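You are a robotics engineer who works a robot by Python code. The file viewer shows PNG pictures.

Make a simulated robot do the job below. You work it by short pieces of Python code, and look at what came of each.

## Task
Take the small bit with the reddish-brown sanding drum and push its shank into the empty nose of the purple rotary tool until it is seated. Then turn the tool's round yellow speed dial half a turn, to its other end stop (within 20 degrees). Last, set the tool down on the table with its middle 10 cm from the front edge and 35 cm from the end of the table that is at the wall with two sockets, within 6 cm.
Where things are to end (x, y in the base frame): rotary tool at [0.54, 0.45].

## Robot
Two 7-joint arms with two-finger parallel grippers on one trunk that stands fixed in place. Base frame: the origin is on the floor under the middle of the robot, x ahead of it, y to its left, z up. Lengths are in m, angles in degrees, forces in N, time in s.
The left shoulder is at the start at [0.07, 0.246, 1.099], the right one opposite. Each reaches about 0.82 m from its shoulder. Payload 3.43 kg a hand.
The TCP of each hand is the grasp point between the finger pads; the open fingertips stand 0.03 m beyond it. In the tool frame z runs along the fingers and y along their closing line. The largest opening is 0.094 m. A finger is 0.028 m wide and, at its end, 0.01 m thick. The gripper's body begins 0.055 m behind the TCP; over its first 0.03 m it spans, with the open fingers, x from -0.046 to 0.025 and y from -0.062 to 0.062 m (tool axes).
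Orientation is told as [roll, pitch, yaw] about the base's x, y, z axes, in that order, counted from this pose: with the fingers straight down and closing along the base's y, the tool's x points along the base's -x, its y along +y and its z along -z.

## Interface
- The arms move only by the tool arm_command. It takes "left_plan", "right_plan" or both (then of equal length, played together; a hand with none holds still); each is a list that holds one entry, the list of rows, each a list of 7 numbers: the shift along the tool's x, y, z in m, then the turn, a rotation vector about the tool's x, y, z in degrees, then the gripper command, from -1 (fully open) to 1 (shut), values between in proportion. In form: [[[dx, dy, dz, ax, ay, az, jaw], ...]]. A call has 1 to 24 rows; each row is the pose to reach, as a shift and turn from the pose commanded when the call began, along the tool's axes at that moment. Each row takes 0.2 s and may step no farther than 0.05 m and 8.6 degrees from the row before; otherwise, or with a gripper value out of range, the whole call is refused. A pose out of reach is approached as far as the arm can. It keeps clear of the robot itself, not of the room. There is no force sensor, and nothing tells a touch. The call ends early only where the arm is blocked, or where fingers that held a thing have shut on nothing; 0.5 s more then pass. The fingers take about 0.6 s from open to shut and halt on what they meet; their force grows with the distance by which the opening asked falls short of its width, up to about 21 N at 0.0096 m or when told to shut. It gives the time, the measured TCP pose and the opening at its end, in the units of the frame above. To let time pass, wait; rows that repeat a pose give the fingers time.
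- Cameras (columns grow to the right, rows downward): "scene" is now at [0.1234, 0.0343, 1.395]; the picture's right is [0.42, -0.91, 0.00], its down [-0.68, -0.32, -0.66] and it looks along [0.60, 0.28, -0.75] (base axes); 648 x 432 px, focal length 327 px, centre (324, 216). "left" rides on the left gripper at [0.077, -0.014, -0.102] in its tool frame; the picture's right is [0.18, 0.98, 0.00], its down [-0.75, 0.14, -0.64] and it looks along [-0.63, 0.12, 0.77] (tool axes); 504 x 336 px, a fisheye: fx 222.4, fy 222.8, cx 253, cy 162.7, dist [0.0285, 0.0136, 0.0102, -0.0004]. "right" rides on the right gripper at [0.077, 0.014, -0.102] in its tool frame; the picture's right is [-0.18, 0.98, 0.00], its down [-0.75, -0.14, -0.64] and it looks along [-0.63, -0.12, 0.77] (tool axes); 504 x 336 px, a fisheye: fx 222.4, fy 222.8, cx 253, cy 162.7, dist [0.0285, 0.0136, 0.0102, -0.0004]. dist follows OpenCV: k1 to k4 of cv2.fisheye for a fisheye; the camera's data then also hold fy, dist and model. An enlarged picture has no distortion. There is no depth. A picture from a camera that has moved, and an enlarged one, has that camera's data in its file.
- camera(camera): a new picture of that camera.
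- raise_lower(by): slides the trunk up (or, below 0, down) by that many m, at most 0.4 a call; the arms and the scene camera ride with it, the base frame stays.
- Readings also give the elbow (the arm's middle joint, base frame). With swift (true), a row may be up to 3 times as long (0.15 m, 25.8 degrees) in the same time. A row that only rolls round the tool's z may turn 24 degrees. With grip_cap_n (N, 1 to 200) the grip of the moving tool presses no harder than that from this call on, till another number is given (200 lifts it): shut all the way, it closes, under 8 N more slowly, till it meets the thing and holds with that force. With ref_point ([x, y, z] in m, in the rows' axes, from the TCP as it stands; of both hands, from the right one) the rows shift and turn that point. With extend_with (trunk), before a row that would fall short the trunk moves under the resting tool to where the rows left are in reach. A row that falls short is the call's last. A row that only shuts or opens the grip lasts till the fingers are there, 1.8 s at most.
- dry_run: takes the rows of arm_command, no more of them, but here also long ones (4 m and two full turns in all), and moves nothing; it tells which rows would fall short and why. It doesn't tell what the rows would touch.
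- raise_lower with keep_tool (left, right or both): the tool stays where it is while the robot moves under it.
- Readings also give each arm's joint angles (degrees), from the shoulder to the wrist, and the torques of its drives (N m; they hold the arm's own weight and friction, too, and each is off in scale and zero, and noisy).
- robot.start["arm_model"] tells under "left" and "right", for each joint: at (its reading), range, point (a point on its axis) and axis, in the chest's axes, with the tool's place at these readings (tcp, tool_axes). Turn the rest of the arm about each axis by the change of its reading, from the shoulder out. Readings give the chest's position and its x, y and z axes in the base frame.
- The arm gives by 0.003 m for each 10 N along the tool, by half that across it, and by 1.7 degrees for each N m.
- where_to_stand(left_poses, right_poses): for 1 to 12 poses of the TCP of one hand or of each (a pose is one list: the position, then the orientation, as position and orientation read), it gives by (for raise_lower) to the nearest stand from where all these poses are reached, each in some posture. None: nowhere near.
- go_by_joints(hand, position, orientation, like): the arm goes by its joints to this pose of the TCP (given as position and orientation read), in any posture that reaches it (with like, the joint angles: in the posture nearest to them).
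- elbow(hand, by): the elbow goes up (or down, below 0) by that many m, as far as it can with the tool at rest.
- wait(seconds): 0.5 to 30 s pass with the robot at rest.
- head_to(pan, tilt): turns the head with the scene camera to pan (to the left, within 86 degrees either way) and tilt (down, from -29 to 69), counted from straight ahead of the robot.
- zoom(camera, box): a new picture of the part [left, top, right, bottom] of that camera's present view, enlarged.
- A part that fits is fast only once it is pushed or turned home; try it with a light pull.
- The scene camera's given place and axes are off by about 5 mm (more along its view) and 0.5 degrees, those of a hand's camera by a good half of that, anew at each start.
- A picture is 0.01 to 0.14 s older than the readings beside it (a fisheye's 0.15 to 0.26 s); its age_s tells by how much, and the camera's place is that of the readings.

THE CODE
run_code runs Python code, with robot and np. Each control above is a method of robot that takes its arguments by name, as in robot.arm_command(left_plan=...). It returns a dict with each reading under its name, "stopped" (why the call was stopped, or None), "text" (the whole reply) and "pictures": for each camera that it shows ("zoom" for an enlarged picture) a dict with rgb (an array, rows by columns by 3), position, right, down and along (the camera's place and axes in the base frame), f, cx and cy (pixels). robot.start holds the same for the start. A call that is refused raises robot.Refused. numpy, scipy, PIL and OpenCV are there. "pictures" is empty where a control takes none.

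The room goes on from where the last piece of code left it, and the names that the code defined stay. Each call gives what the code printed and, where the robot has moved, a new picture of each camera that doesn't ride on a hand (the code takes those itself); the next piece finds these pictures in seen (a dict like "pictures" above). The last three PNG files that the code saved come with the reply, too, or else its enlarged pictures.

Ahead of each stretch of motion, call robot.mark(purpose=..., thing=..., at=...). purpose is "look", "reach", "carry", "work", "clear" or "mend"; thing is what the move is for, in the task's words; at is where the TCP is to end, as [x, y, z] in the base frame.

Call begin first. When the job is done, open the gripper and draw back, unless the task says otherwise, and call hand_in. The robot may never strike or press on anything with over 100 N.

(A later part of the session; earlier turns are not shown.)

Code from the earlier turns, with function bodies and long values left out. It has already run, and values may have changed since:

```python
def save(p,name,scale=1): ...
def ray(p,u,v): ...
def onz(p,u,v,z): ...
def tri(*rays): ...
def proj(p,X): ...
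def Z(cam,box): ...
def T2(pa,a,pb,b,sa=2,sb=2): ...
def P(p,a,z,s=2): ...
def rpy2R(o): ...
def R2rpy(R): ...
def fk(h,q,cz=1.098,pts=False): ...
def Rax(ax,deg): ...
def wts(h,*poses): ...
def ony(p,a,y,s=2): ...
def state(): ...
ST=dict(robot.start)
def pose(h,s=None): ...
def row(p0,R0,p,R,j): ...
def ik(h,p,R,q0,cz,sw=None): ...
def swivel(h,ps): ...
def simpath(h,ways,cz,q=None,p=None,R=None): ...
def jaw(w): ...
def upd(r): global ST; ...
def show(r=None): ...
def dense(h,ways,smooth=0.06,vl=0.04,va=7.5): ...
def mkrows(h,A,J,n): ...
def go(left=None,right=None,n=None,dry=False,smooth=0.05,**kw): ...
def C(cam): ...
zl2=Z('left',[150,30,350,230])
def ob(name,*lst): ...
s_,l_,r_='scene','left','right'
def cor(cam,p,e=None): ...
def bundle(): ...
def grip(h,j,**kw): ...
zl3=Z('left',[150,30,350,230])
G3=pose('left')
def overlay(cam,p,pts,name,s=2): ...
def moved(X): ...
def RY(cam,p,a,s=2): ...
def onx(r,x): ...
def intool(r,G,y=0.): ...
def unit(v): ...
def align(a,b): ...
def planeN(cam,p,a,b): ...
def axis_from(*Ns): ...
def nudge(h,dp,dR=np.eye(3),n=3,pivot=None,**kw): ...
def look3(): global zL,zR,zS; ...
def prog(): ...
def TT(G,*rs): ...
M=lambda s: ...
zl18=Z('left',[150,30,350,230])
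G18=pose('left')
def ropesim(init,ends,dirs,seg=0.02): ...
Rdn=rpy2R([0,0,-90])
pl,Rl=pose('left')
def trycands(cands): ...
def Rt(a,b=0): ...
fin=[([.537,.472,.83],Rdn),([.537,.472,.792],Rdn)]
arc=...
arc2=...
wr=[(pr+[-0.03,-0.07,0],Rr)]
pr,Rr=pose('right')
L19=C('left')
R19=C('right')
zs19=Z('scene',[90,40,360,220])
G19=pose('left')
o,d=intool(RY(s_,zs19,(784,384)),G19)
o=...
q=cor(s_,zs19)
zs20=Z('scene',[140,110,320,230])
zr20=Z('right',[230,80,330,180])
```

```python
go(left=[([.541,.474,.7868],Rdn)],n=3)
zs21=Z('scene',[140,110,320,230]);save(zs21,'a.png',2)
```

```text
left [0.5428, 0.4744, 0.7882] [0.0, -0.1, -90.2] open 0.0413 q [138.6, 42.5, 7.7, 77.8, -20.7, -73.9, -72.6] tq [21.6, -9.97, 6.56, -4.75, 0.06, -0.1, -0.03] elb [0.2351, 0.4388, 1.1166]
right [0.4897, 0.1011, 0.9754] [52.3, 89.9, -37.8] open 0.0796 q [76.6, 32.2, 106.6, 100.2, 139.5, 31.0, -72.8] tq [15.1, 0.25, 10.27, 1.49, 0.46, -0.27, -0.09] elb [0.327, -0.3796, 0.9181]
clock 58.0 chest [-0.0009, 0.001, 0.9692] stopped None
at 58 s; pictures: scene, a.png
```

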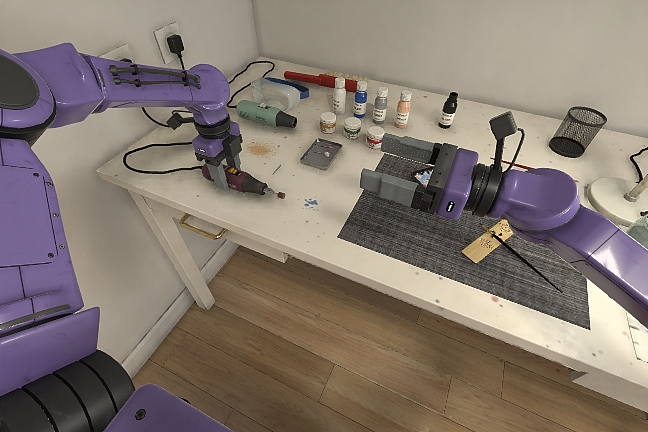

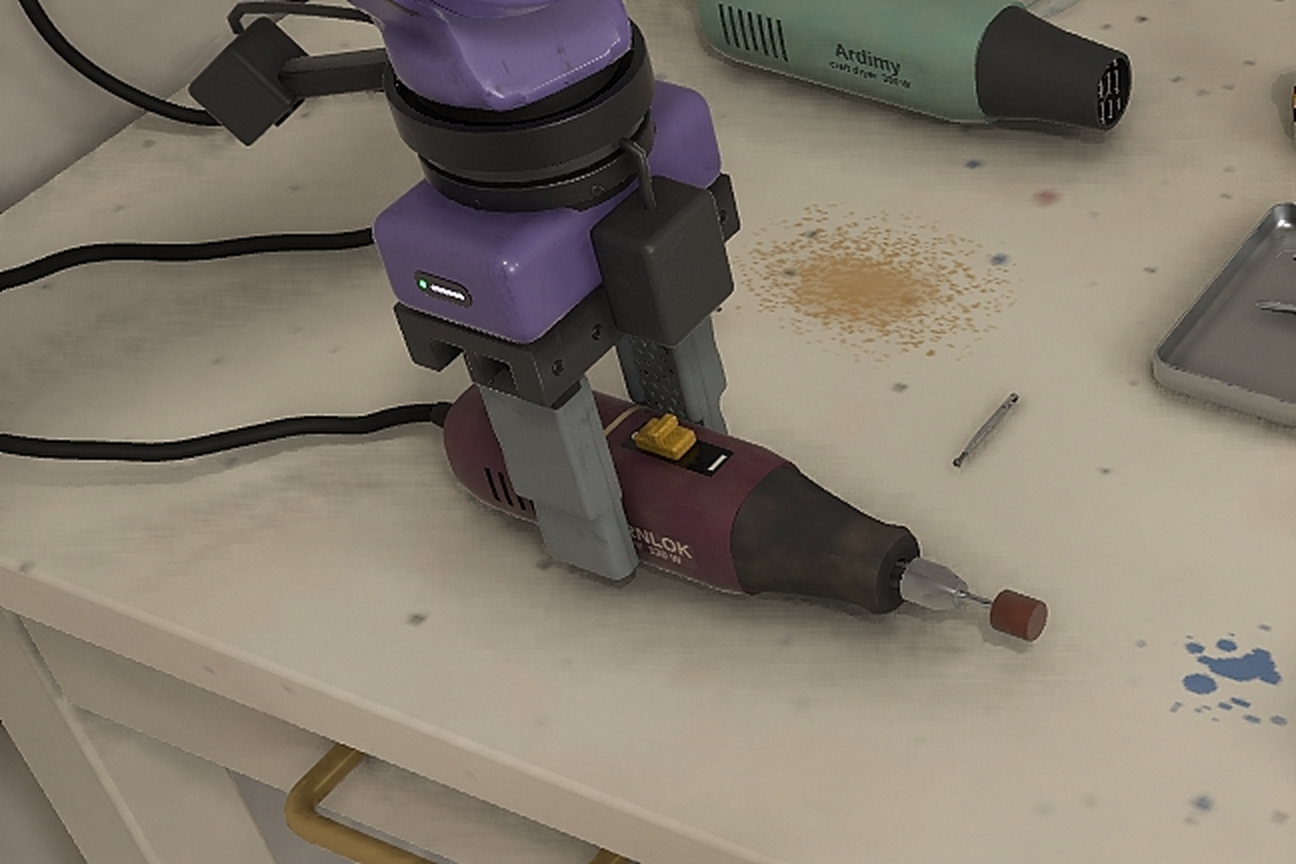

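```python
pl,Rl=pose('left')
end=pl+[-0.015,0,0.125]
robot.mark(purpose='clear',thing='rotary tool',at=[float(x) for x in end])
grip('left',jaw(.07))
go(left=[(pl+[0,0,0.055],Rl,jaw(.08),1.3),(end,Rl,-1)])
zs22=Z('scene',[170,140,305,230]);save(zs22,'a.png',2)
zl22=Z('left',[170,30,330,210]);save(zl22,'b.png',2)
zs22b=Z('scene',[90,30,450,270]);save(zs22b,'c.png',2)
```

```text
left [0.5428, 0.4742, 0.7872] [-0.1, 0.1, -90.2] open 0.0692 q [138.3, 42.2, 7.6, 77.8, -20.9, -73.7, -72.5] tq [21.0, -9.74, 6.98, -5.96, -0.08, -0.02, -0.09] elb [0.2343, 0.4372, 1.1123]
right [0.49, 0.1011, 0.9752] [46.3, 89.9, -43.9] open 0.0796 q [76.6, 32.2, 106.6, 100.2, 139.5, 31.0, -72.8] tq [15.77, 0.31, 10.38, 1.72, 0.43, -0.28, -0.05] elb [0.327, -0.3796, 0.9181]
clock 59.0 chest [-0.0006, 0.001, 0.9691] stopped None
left [0.5259, 0.4743, 0.9119] [0.0, -0.2, -90.2] open 0.094 q [153.2, 39.5, 4.9, 76.5, -10.9, -91.7, -67.9] tq [19.33, -12.87, 7.16, -6.45, 0.03, -0.18, -0.12] elb [0.1992, 0.4268, 1.1588]
right [0.49, 0.1013, 0.9751] [44.5, 89.9, -45.6] open 0.0796 q [76.6, 32.2, 106.6, 100.2, 139.5, 31.0, -72.8] tq [16.04, 0.72, 9.9, 1.84, 0.46, -0.32, -0.05] elb [0.327, -0.3796, 0.9181]
clock 60.6 chest [-0.0006, 0.0011, 0.9691] stopped None
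at 61 s; pictures: scene, a.png, b.png, c.png
```

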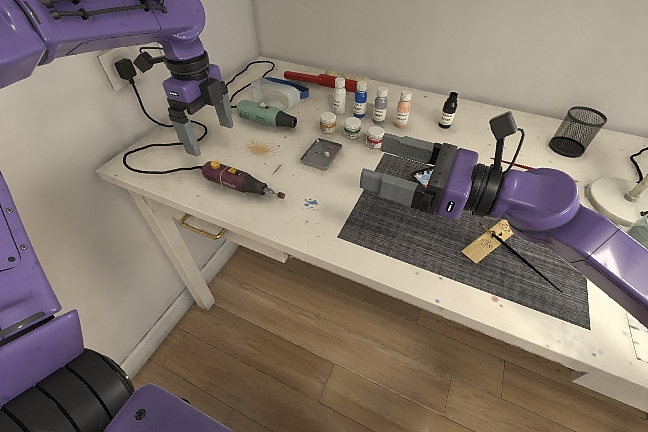

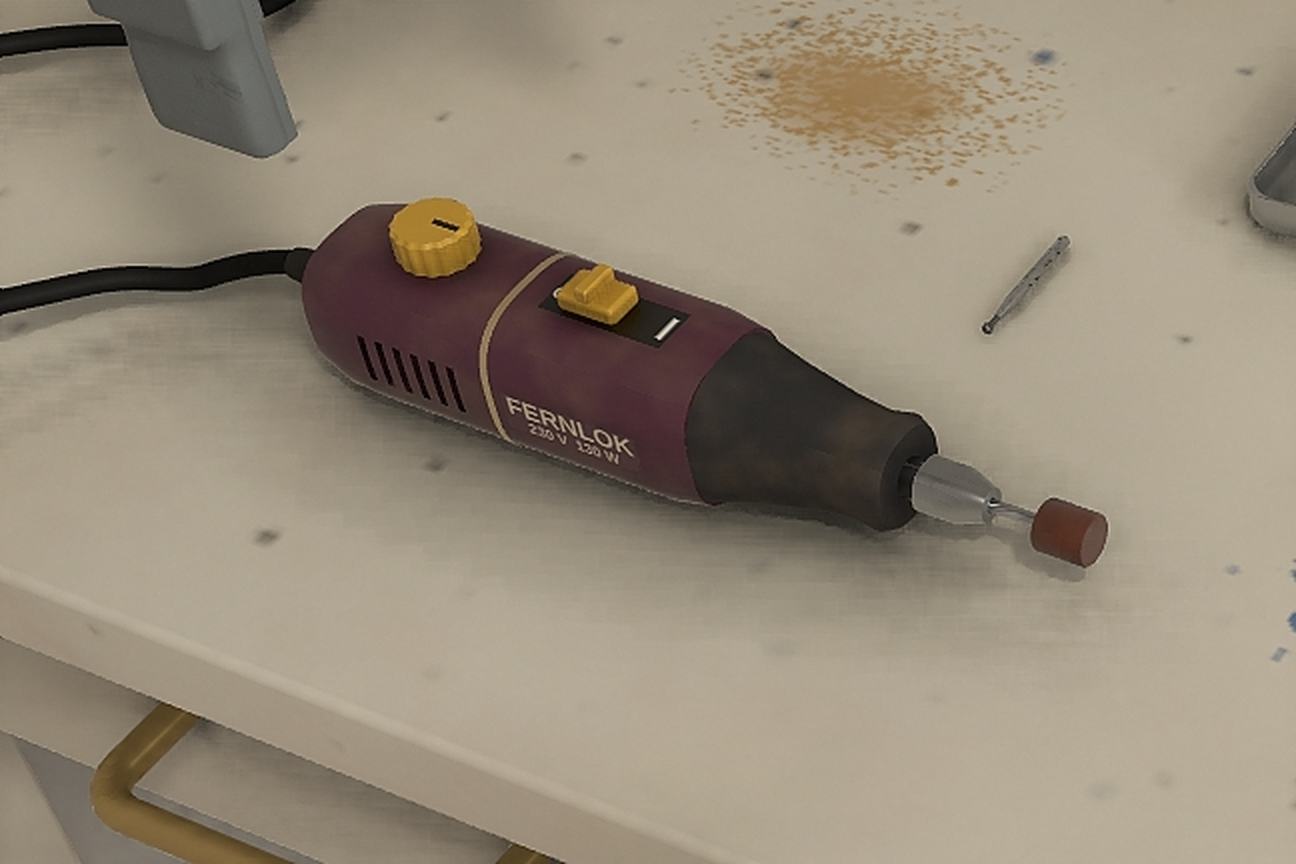

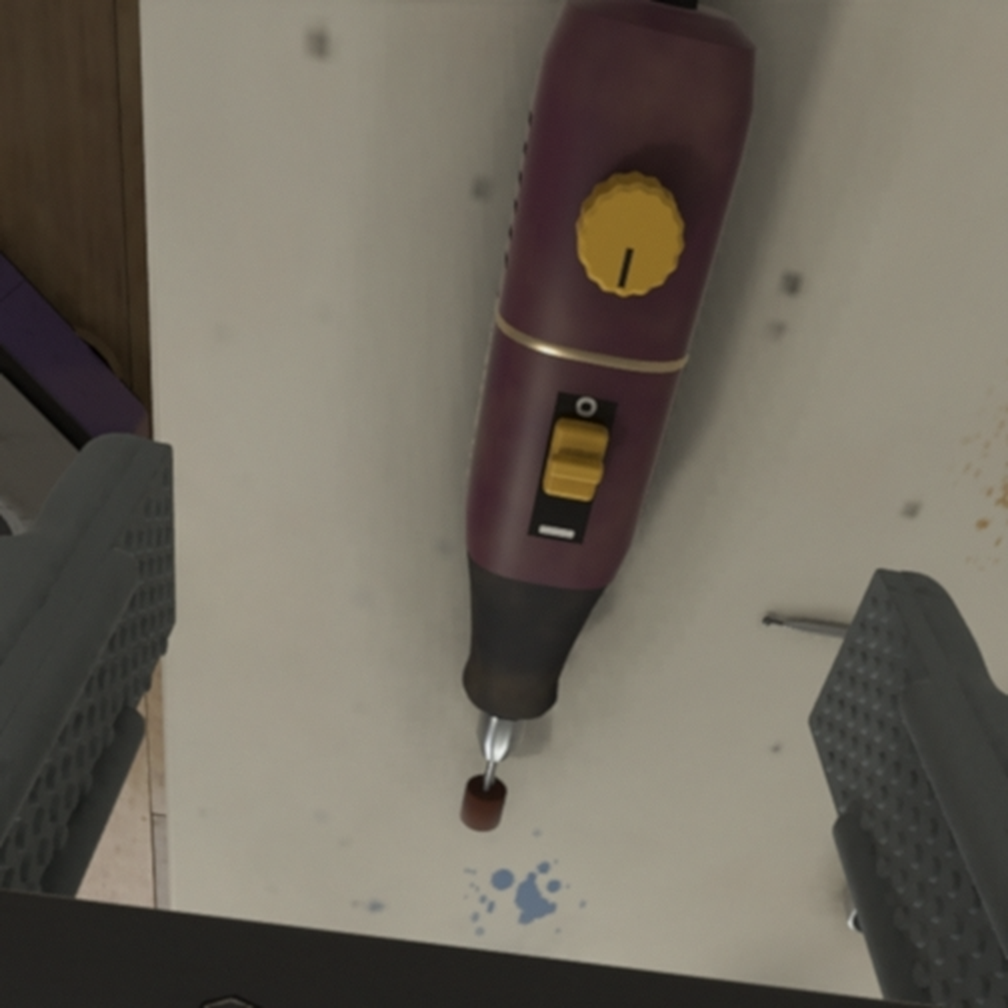

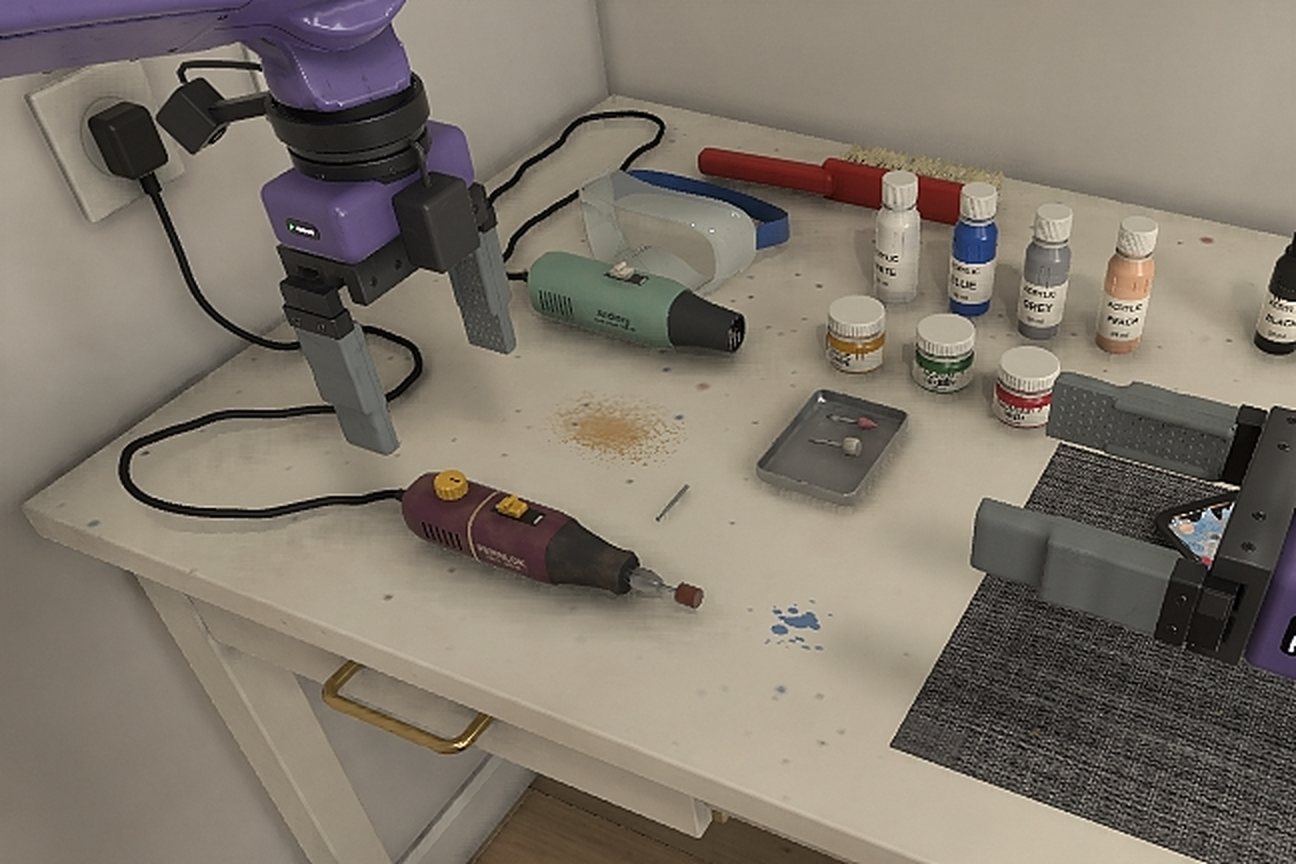

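```python
ql=cor(l_,zl22);qs=cor(s_,zs22)
n_=P(qs,(992,507),.772);r__=P(ql,(674,3),.772);m=(n_+r__)/2
print('nose',n_,'rear',r__,'middle',m,'from front',m[0]-P(ql,(152,420),.75)[0],'from end',0.797-m[1])
a,b_=P(ql,(630,250),.802),P(ql,(622,287),.802);print('pointer',np.degrees(np.arctan2(*(b_-a)[[1,0]])))
q=cor(l_,zl2);a,b_=P(q,(511,384),.802),P(q,(518,342),.802);print('pointer at start',np.degrees(np.arctan2(*(b_-a)[[1,0]])))
print('bit out of nose',np.linalg.norm(P(qs,(1093,540),.772)-n_),'burr',P(qs,(987,328),.752))
```

```text
nose [0.5404 0.3524 0.772 ] rear [0.5449 0.5361 0.772 ] middle [0.5427 0.4442 0.772 ] from front 0.10196487740980009 from end 0.3527594452692145
pointer -89.34201018726579
pointer at start 89.6284355666074
bit out of nose 0.026086169132266055 burr [0.6125 0.3998 0.752 ]
at 61 s; pictures: none, as the robot has not moved
```

Request:
hand_in()

```text
Handed in.
```

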